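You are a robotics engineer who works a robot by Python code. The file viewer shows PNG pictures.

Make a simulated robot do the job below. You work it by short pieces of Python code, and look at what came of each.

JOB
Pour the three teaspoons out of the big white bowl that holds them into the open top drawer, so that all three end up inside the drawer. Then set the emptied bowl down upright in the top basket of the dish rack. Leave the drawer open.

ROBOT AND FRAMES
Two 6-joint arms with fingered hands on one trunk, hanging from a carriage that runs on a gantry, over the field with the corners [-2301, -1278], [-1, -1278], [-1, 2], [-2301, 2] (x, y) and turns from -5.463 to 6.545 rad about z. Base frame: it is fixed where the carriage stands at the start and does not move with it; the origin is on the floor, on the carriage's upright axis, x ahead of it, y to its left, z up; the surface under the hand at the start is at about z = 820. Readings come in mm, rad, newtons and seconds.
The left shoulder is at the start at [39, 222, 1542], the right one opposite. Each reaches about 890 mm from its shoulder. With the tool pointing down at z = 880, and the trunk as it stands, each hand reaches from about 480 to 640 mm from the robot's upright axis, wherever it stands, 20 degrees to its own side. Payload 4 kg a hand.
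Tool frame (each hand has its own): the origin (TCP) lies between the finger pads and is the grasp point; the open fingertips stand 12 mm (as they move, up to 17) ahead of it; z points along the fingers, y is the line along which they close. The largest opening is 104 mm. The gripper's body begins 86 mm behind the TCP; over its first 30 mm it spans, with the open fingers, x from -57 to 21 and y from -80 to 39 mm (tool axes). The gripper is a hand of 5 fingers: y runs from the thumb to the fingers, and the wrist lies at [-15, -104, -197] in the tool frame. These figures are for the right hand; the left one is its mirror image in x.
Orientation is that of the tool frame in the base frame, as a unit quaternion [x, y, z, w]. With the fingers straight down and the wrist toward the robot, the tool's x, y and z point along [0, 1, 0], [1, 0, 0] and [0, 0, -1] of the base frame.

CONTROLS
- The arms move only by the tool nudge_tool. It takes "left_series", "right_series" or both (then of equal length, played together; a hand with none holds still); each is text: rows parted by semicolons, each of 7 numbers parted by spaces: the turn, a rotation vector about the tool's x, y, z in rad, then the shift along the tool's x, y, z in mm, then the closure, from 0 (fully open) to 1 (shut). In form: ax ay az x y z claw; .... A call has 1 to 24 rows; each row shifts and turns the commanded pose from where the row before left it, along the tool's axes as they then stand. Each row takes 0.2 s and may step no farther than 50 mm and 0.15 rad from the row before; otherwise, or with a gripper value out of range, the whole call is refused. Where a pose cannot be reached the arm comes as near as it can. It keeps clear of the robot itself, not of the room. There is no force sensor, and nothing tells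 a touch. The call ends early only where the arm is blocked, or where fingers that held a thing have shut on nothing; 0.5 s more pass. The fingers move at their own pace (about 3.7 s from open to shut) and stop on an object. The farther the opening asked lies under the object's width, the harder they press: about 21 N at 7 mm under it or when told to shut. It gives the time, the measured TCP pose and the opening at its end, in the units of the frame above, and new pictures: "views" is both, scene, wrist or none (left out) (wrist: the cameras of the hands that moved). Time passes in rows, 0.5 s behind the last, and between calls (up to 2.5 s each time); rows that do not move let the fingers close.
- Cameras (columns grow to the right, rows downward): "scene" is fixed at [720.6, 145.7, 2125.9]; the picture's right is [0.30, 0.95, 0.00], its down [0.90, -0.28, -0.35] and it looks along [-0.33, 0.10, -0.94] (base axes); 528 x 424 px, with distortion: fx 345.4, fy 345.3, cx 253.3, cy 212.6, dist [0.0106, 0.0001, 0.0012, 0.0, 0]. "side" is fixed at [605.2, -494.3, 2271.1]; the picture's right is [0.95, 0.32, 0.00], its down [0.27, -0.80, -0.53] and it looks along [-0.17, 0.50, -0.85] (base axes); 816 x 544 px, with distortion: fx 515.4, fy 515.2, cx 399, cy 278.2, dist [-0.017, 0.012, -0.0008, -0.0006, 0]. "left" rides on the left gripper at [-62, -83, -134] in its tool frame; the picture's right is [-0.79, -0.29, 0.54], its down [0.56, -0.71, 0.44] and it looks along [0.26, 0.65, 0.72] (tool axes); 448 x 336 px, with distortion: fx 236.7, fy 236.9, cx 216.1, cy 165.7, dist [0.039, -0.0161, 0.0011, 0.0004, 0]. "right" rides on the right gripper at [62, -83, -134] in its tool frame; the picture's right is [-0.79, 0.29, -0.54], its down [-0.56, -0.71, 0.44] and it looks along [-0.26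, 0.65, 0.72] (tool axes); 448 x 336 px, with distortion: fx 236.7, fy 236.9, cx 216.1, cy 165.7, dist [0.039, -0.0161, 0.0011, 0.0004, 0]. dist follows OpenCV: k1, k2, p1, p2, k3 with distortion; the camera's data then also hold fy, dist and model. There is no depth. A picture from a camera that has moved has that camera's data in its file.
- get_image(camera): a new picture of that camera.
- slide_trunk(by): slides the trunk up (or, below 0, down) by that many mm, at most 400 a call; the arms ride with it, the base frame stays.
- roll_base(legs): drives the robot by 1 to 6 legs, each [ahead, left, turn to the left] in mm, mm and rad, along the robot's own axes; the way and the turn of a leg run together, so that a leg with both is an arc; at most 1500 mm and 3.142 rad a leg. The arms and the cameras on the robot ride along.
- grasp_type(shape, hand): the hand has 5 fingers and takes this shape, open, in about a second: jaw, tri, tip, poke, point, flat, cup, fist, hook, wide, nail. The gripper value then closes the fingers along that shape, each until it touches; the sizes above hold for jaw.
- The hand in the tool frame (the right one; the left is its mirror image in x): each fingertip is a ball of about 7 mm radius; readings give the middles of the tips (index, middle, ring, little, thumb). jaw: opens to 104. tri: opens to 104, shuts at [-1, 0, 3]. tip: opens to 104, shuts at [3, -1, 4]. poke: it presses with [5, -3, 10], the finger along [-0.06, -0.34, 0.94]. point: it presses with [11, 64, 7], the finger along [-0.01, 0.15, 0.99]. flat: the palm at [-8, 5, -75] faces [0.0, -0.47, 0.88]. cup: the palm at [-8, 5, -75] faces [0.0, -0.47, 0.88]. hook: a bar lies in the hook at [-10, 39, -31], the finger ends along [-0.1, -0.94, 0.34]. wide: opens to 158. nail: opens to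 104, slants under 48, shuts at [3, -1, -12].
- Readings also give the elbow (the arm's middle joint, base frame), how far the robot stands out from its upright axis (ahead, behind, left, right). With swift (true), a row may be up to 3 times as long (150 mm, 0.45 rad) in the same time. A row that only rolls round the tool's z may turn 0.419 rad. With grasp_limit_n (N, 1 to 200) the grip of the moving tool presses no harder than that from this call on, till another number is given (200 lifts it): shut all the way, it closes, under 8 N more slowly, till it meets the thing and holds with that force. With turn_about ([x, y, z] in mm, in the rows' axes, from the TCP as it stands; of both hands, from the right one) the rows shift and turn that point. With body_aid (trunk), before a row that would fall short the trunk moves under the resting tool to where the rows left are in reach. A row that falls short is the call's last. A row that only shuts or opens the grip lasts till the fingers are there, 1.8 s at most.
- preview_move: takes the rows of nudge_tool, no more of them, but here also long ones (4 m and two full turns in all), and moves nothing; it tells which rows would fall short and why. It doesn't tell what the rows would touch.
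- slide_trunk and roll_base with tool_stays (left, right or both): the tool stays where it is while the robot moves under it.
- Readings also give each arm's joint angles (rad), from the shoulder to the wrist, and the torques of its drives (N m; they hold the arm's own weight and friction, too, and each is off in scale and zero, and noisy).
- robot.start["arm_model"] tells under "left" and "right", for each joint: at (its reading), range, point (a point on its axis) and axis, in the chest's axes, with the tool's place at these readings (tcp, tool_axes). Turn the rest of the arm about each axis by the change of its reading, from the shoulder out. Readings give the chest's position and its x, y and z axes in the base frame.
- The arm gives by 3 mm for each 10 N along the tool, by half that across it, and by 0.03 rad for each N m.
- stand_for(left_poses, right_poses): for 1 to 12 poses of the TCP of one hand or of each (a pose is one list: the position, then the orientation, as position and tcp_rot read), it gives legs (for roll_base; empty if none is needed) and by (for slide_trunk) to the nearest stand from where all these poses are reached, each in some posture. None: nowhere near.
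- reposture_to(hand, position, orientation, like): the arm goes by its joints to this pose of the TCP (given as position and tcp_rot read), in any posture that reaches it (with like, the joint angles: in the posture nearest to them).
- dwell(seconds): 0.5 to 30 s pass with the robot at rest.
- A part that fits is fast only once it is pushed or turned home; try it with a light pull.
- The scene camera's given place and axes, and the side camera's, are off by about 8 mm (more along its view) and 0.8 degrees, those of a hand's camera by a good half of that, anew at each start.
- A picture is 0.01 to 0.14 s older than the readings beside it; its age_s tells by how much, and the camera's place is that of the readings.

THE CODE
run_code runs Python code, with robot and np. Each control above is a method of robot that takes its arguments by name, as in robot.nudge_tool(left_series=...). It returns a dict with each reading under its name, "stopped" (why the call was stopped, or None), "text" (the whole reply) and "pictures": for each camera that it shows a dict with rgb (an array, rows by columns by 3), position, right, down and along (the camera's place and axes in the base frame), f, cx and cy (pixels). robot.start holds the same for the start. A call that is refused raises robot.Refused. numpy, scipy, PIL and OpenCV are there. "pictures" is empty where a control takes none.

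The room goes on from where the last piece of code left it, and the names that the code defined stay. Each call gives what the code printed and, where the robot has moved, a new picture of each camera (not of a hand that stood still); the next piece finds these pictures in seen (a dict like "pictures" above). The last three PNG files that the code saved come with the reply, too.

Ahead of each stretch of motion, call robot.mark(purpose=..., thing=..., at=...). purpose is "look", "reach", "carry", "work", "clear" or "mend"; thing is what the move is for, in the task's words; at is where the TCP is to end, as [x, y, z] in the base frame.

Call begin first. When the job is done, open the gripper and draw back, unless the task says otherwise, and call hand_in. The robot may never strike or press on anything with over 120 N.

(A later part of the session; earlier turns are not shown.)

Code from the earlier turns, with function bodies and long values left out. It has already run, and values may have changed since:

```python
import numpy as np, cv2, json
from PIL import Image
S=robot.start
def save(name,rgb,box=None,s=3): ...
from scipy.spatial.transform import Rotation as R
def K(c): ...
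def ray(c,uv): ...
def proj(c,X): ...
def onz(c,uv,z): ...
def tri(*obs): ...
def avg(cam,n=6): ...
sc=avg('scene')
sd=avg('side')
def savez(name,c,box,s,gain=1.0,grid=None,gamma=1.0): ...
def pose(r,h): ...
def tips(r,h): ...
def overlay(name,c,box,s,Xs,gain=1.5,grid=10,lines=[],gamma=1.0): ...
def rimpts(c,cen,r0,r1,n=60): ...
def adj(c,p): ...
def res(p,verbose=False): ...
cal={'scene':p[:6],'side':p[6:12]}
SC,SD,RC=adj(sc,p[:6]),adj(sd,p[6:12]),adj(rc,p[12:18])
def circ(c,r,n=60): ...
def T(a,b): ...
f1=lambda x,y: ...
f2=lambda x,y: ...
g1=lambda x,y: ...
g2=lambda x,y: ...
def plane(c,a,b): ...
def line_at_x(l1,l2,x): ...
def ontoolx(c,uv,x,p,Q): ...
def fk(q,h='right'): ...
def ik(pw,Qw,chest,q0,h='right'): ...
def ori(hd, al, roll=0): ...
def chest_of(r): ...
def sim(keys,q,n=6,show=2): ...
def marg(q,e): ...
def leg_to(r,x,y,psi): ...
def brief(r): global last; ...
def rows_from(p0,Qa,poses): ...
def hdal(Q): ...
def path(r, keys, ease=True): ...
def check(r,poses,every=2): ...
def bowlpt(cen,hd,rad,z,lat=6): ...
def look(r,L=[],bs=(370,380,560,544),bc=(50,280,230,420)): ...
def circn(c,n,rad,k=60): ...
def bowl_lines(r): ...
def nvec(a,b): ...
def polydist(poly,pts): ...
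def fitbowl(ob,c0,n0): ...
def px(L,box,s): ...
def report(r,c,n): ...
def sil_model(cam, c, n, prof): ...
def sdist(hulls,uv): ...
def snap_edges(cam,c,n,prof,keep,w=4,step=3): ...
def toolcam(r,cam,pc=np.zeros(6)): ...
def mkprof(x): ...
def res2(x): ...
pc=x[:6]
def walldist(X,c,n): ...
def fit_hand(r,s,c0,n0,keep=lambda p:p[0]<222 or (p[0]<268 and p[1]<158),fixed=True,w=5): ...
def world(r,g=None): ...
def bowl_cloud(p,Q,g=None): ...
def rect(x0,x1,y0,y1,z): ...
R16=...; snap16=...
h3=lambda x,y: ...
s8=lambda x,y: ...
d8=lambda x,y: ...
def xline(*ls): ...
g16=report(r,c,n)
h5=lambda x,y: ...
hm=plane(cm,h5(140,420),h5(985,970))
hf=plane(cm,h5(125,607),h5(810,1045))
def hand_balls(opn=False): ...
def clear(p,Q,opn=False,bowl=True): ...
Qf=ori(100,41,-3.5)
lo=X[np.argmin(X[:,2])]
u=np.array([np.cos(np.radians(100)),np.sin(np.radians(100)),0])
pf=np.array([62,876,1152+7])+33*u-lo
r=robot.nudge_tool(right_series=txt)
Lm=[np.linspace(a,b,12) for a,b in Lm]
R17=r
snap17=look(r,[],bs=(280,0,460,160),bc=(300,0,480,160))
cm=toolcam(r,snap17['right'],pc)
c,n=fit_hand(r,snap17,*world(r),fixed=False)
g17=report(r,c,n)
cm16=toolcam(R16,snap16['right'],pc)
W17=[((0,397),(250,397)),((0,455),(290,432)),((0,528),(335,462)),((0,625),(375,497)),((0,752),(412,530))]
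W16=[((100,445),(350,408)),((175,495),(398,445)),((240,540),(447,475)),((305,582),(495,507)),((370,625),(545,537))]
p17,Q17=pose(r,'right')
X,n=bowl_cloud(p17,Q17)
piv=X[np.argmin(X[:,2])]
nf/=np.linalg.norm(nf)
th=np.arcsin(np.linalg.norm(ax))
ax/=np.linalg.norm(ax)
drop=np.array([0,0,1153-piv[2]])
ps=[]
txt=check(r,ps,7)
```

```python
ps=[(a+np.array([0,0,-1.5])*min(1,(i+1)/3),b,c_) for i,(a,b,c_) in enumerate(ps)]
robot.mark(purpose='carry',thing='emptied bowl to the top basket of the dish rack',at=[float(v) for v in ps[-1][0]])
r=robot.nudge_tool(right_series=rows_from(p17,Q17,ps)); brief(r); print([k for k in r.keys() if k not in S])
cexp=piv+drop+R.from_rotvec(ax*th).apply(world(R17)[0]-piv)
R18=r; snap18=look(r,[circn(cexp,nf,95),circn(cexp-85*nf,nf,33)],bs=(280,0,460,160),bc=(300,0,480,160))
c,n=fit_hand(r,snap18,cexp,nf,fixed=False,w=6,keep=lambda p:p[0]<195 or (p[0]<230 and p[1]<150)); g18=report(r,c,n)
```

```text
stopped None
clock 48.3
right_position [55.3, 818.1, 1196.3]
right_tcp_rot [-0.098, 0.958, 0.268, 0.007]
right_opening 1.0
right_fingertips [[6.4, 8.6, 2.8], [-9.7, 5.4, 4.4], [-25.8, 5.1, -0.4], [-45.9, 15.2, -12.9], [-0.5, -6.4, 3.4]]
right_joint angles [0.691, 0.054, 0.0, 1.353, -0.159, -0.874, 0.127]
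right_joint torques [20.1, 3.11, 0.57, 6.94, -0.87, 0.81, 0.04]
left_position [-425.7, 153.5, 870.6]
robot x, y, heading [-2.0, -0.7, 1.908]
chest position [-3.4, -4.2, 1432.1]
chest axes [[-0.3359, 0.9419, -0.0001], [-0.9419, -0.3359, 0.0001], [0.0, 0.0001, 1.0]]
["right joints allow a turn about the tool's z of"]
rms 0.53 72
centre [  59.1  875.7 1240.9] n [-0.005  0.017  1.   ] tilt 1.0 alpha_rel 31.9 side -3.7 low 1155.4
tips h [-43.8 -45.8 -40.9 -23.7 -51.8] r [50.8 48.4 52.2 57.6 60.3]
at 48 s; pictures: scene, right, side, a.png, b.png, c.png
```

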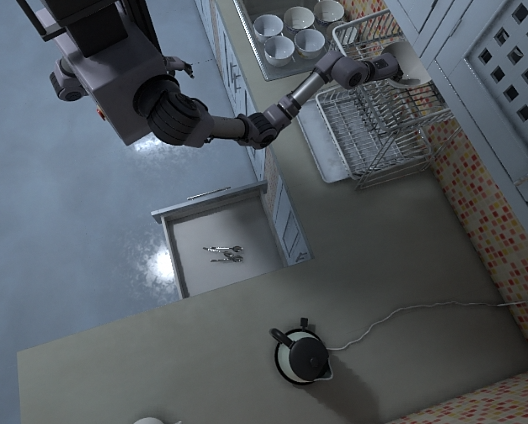

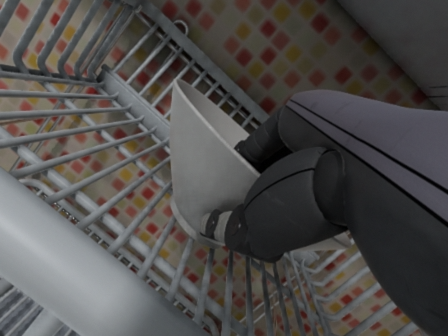

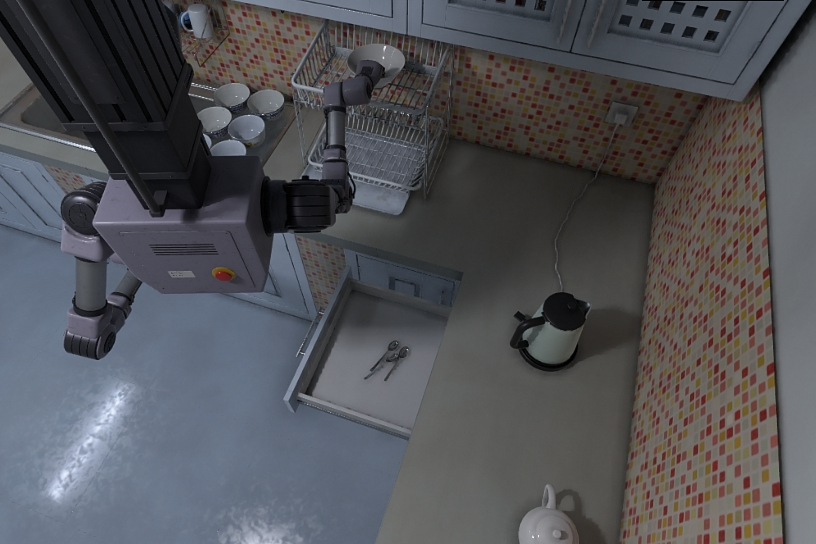

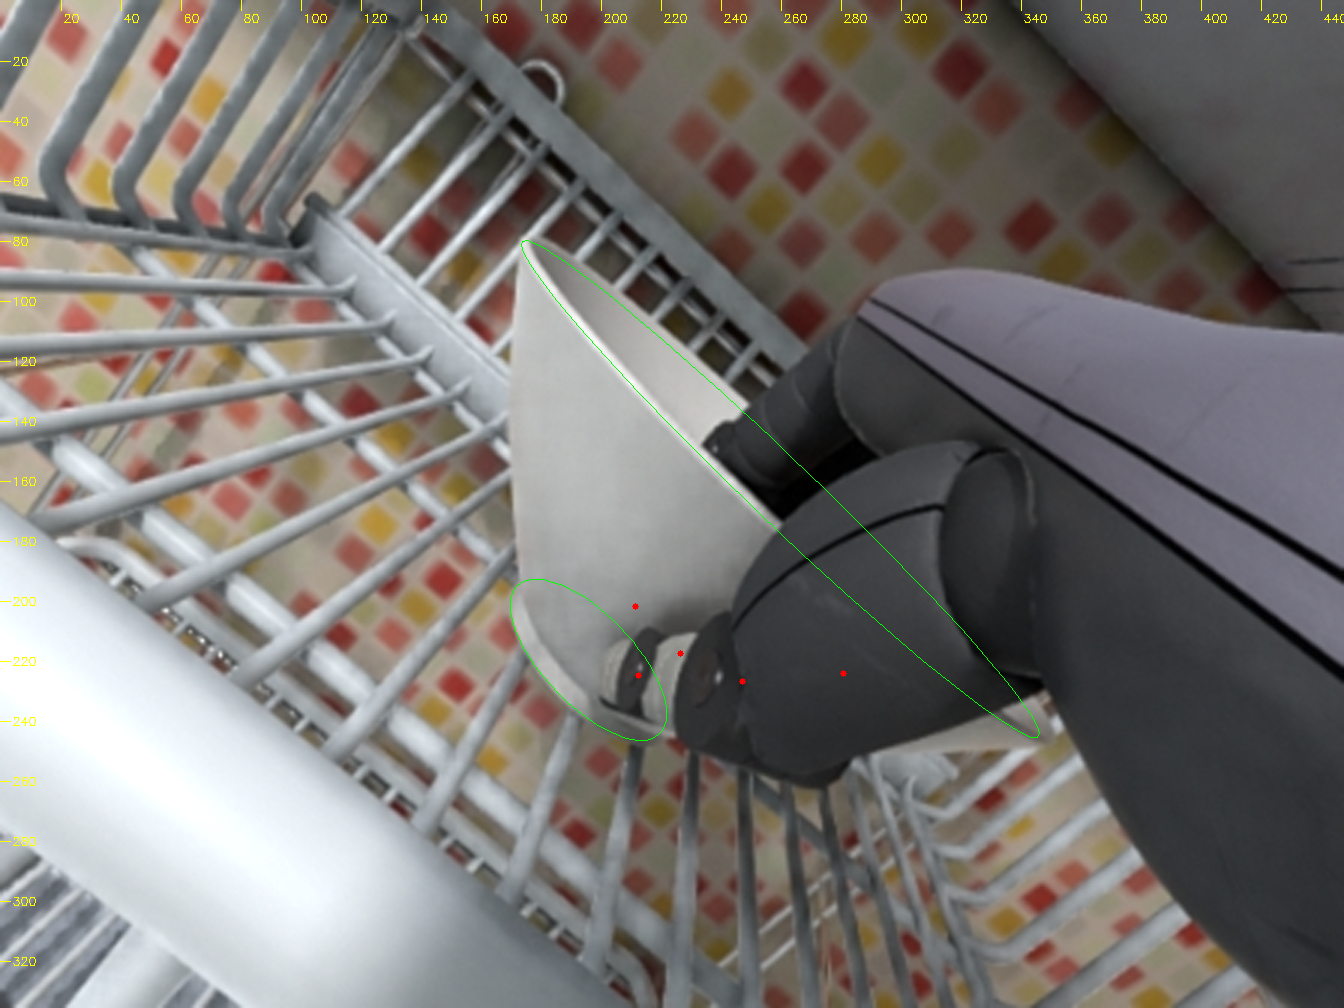

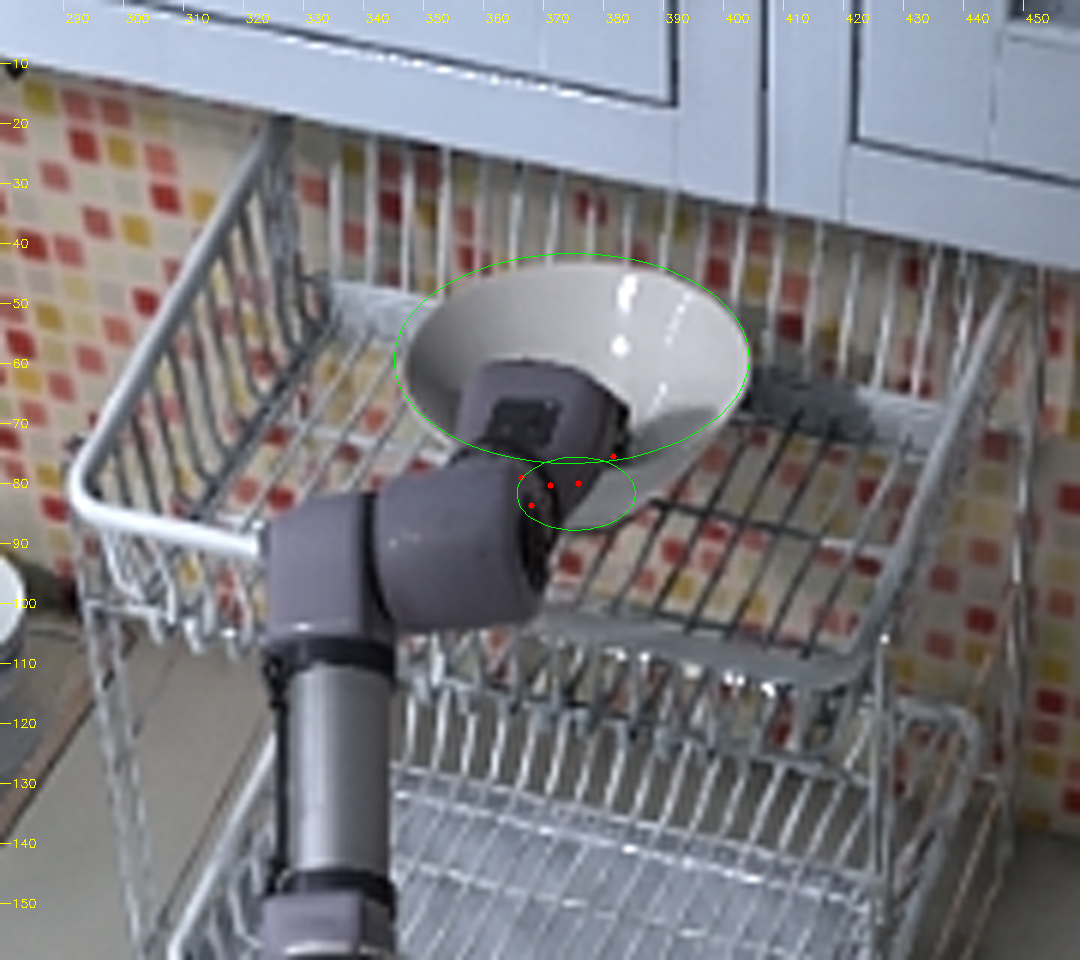

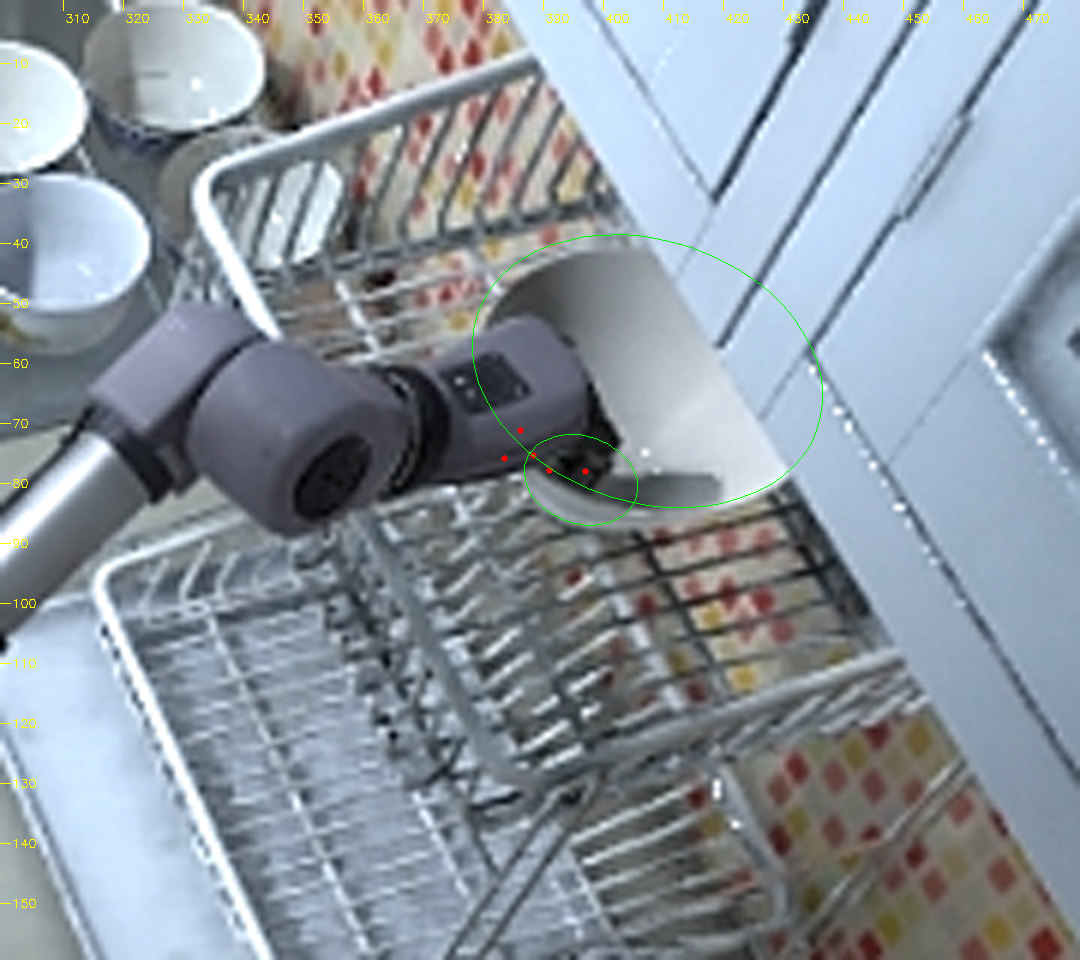

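```python
cF,nF=c.copy(),n.copy()
robot.mark(purpose='clear',thing='emptied bowl in the top basket',at=[100,640,1315])
r=robot.nudge_tool(right_series='0 0 0 0 0 0 0.65'); brief(r)
ps=path(r,[.65,(4,60,793,1233,100,31,.65),(7,65,767,1275,100,32,.65),(10,82,705,1305,100,37,.4),(13,100,640,1315,100,42,.2)])
ps=[(a,ori(*hdal(b),-3.5),c_) for a,b,c_ in ps]
for a,b,_ in ps: print(a.round(),clear(a,b,True,False),walldist(a+b.apply(r['right_fingertips']),cF,nF).round())
txt=check(r,ps,4)
```

```text
stopped None
clock 50.2
right_position [55.3, 818.0, 1196.2]
right_tcp_rot [-0.098, 0.958, 0.268, 0.007]
right_opening 37.4
right_fingertips [[8.2, 25.4, 3.9], [-10.0, 25.1, 4.0], [-27.3, 25.5, 0.1], [-49.5, 30.4, -12.2], [0.5, -26.5, 3.3]]
right_joint angles [0.691, 0.054, 0.0, 1.354, -0.159, -0.874, 0.127]
right_joint torques [19.87, 2.64, 0.55, 6.66, -0.83, 0.88, 0.11]
left_position [-425.7, 153.7, 870.6]
robot x, y, heading [-2.0, -0.7, 1.908]
chest position [-3.4, -4.2, 1432.1]
chest axes [[-0.3359, 0.9419, 0.0], [-0.9419, -0.3359, 0.0], [0.0, 0.0, 1.0]]
[  56.  815. 1200.] hand-rim 21 (9) cab 110 [16. 21. 22. 20. 13.]
[  57.  809. 1209.] hand-rim 19 (8) cab 106 [17. 22. 22. 20. 13.]
[  58.  801. 1221.] hand-rim 19 (8) cab 100 [18. 22. 22. 21. 13.]
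[  60.  793. 1233.] hand-rim 25 (8) cab 96 [18. 22. 21. 21. 13.]
[  61.  786. 1246.] hand-rim 28 (7) cab 89 [18. 22. 22. 27. 13.]
[  63.  778. 1261.] hand-rim 34 (7) cab 81 [23. 25. 28. 39. 17.]
[  65.  767. 1275.] hand-rim 42 (7) cab 68 [32. 34. 38. 55. 31.]
[  69.  750. 1287.] hand-rim 45 (6) cab 57 [48. 49. 54. 69. 51.]
[  76.  728. 1298.] hand-rim 51 (6) cab 58 [66. 67. 72. 88. 76.]
[  82.  705. 1305.] hand-rim 61 (6) cab 70 [ 86.  86.  91. 107.  99.]
[  89.  679. 1310.] hand-rim 75 (6) cab 89 [108. 108. 114. 129. 125.]
[  97.  652. 1314.] hand-rim 93 (6) cab 106 [132. 132. 138. 153. 151.]
[ 100.  640. 1315.] hand-rim 103 (6) cab 115 [143. 144. 149. 164. 163.]
4 [  60.  793. 1233.] [100.  31.] [ 0.68  0.05  1.52 -0.16 -1.02  0.11] e 0.0 el [ 129.  339. 1183.] step 15 0.002
8 [  69.  750. 1287.] [100.  33.] [ 0.65  0.04  1.76 -0.15 -1.2   0.08] e 0.0 el [ 129.  332. 1177.] step 21 0.02
12 [  97.  652. 1314.] [100.  41.] [ 0.43  0.03  2.21 -0.17 -1.28  0.05] e 0.0 el [ 145.  273. 1132.] step 28 0.036
every row is in reach
at 50 s; pictures: scene, right, side
```

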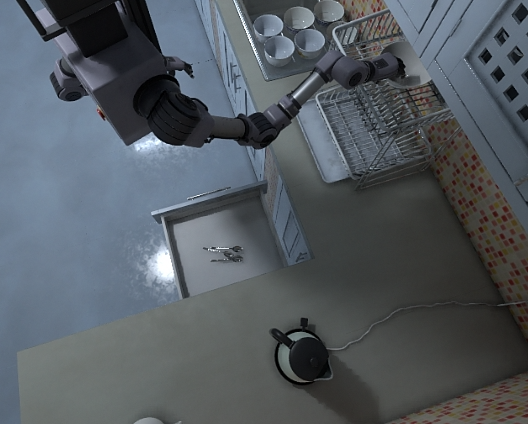

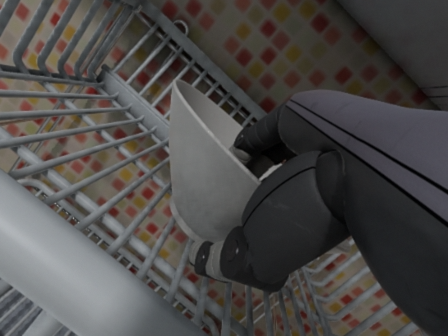

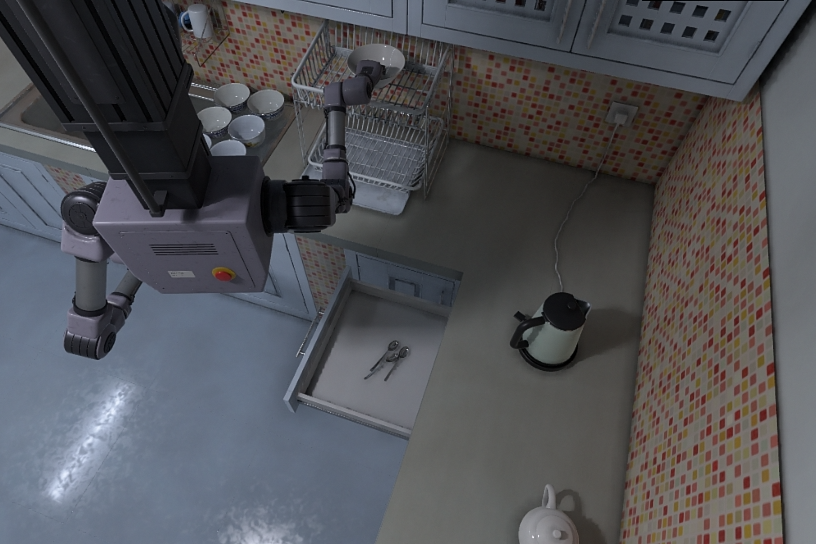

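```python
ps=path(r,[.65,(4,60,793,1233,100,31,.65),(7,65,767,1275,100,32,.65),(10,86,705,1307,100,37,.35),(14,125,620,1315,100,42,0)])
ps=[(a,ori(*hdal(b),-3.5),c_) for a,b,c_ in ps]
txt=rows_from(*pose(r,'right'),ps); pv=robot.preview_move(right_series=txt)['text']; print(pv.split('\n')[0])
if 'every row is in reach' in pv:
    robot.mark(purpose='clear',thing='emptied bowl in the top basket',at=[125,620,1315])
    r=robot.nudge_tool(right_series=txt); brief(r)
    sF={k:avg(k,4) for k in('scene','side','right')}; sF['scene']=adj(sF['scene'],cal['scene']); sF['side']=adj(sF['side'],cal['side'])
    overlay('a.png',toolcam(r,sF['right'],pc),(0,0,448,336),3,[],1.5,20,[circn(cF,nF,95)])
    savez('b.png',sF['side'],(260,0,620,460),3,1.5)
    d=[np.abs(a['rgb']/a['rgb'].mean()-b['rgb']/b['rgb'].mean()).mean(2)*300 for a,b in((sF['scene'],sc),(sF['side'],sd))]
    im=np.zeros((544,528+816)); im[:424,:528]=d[0]; im[:,528:]=d[1]; Image.fromarray(np.clip(im,0,255).astype('uint8')).save('c.png')
```

```text
every row is in reach
stopped None
clock 53.5
right_position [124.4, 619.6, 1313.5]
right_tcp_rot [-0.091, 0.928, 0.362, -0.004]
right_opening 80.2
right_fingertips [[10.2, 48.4, 3.3], [-9.8, 47.2, 3.3], [-29.9, 47.2, -0.5], [-52.8, 43.4, -12.7], [0.4, -48.3, 3.7]]
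right_joint angles [0.328, 0.136, 0.0, 2.349, -0.113, -1.314, 0.122]
right_joint torques [11.82, 4.39, 1.01, 4.13, -0.32, 0.85, 0.13]
left_position [-425.7, 153.7, 870.6]
robot x, y, heading [-2.0, -0.7, 1.908]
chest position [-3.4, -4.2, 1432.1]
chest axes [[-0.3359, 0.9419, 0.0], [-0.9419, -0.3359, 0.0], [0.0, 0.0, 1.0]]
at 54 s; pictures: scene, right, side, a.png, b.png, c.png
```

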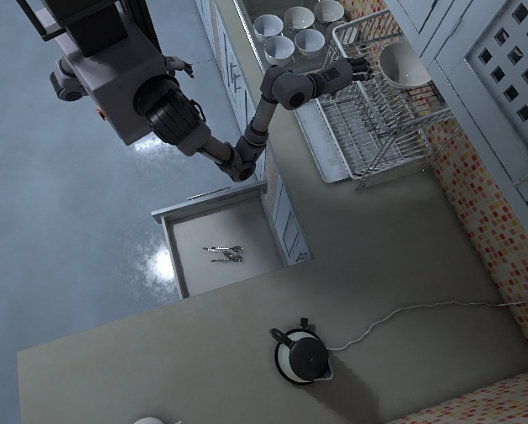

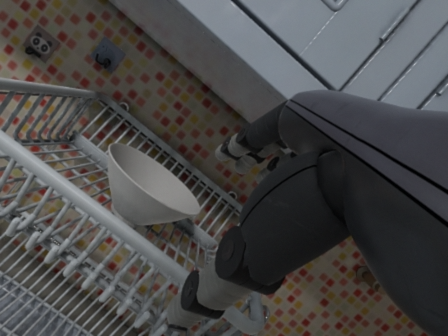

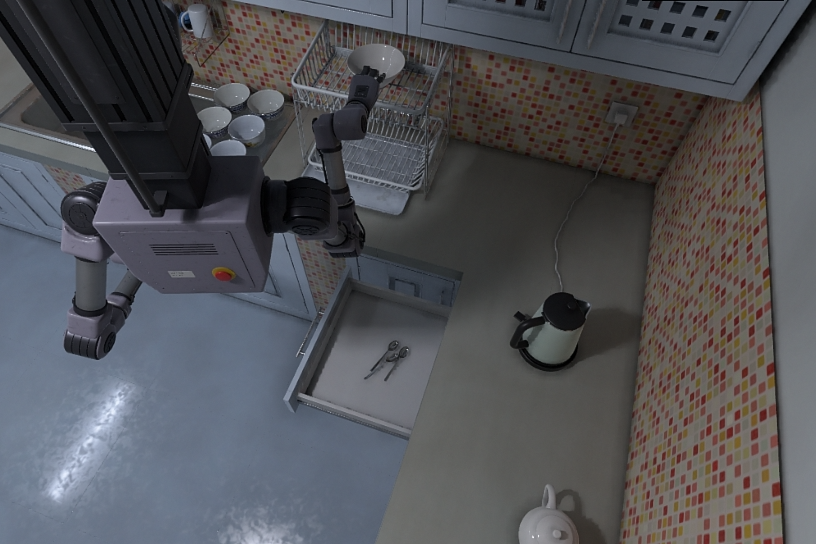

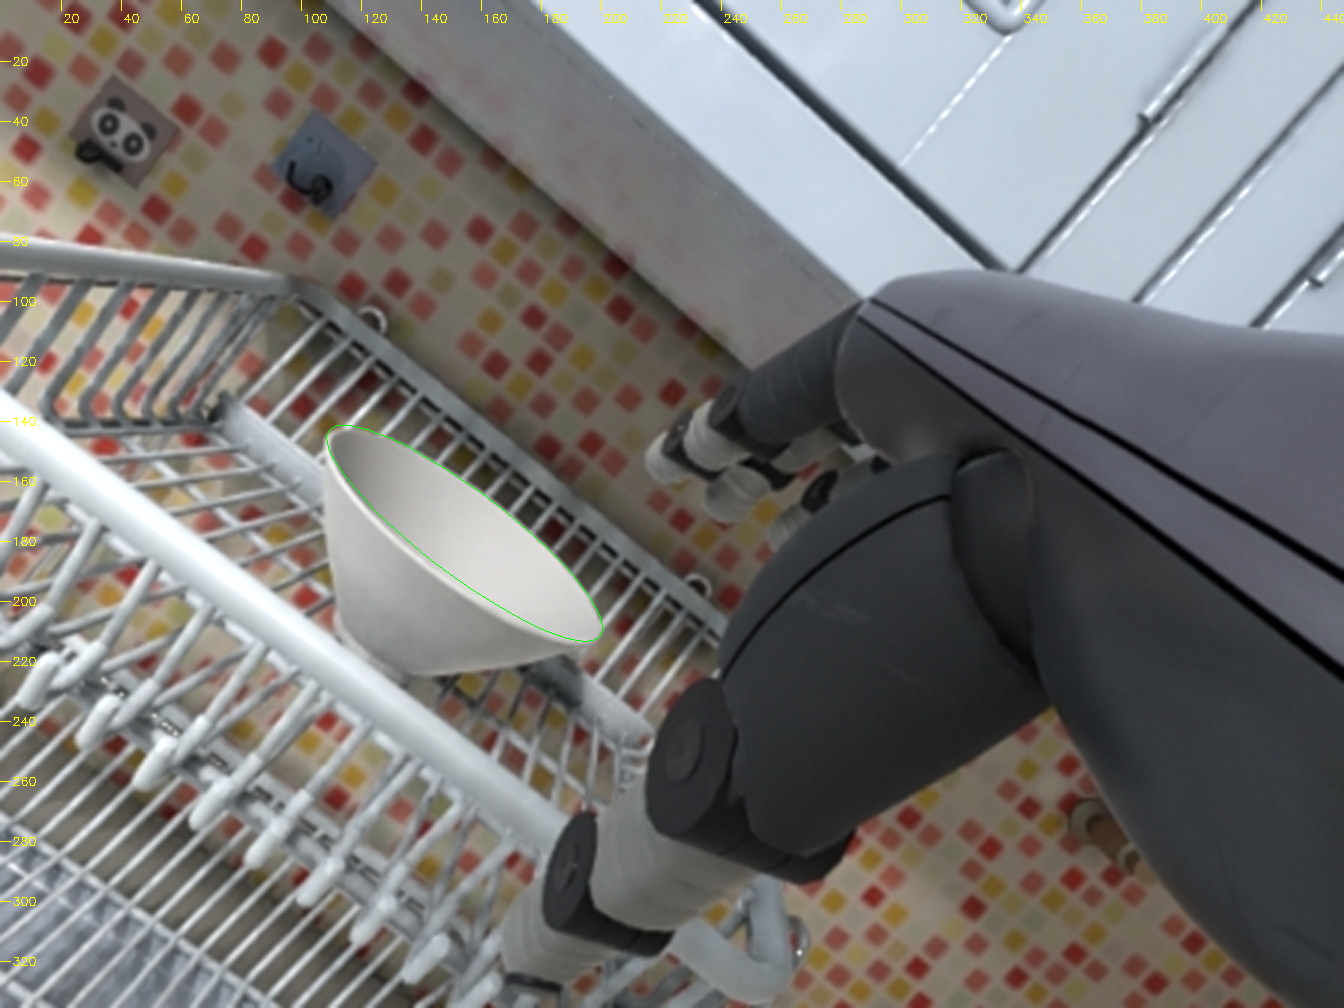

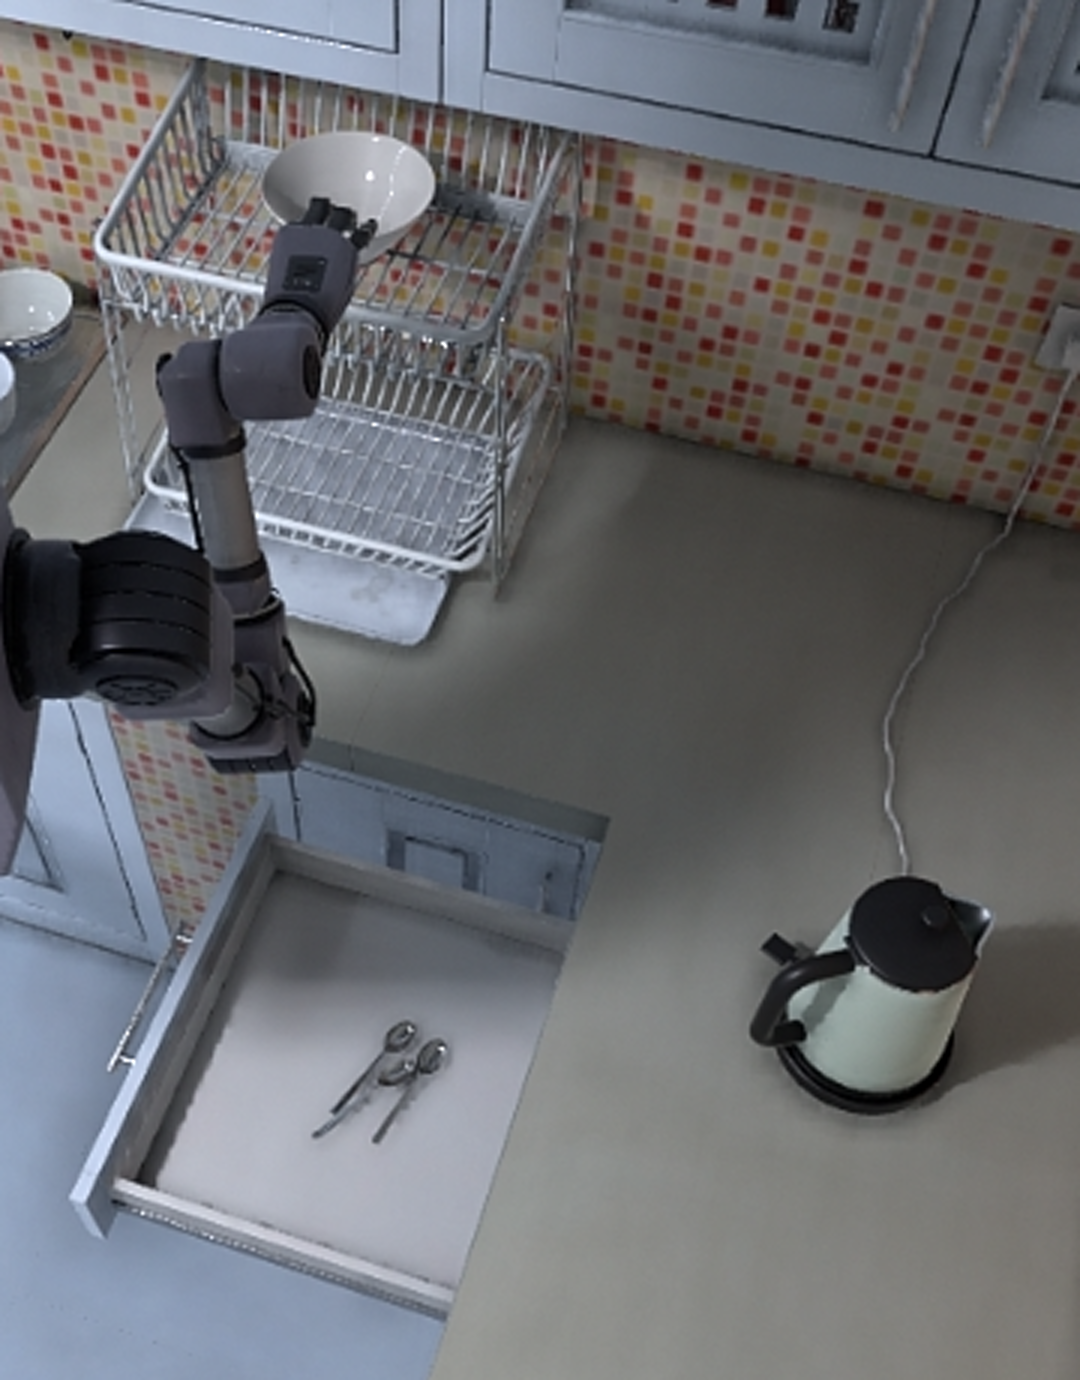

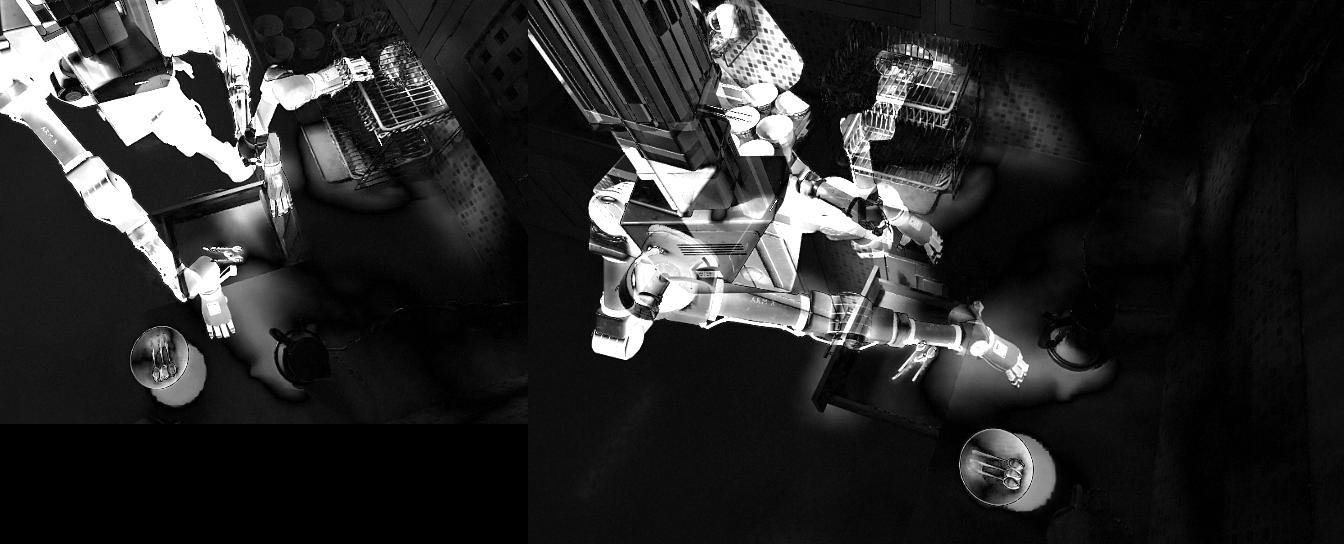

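Request:
hand_in()

```text
Handed in.
```

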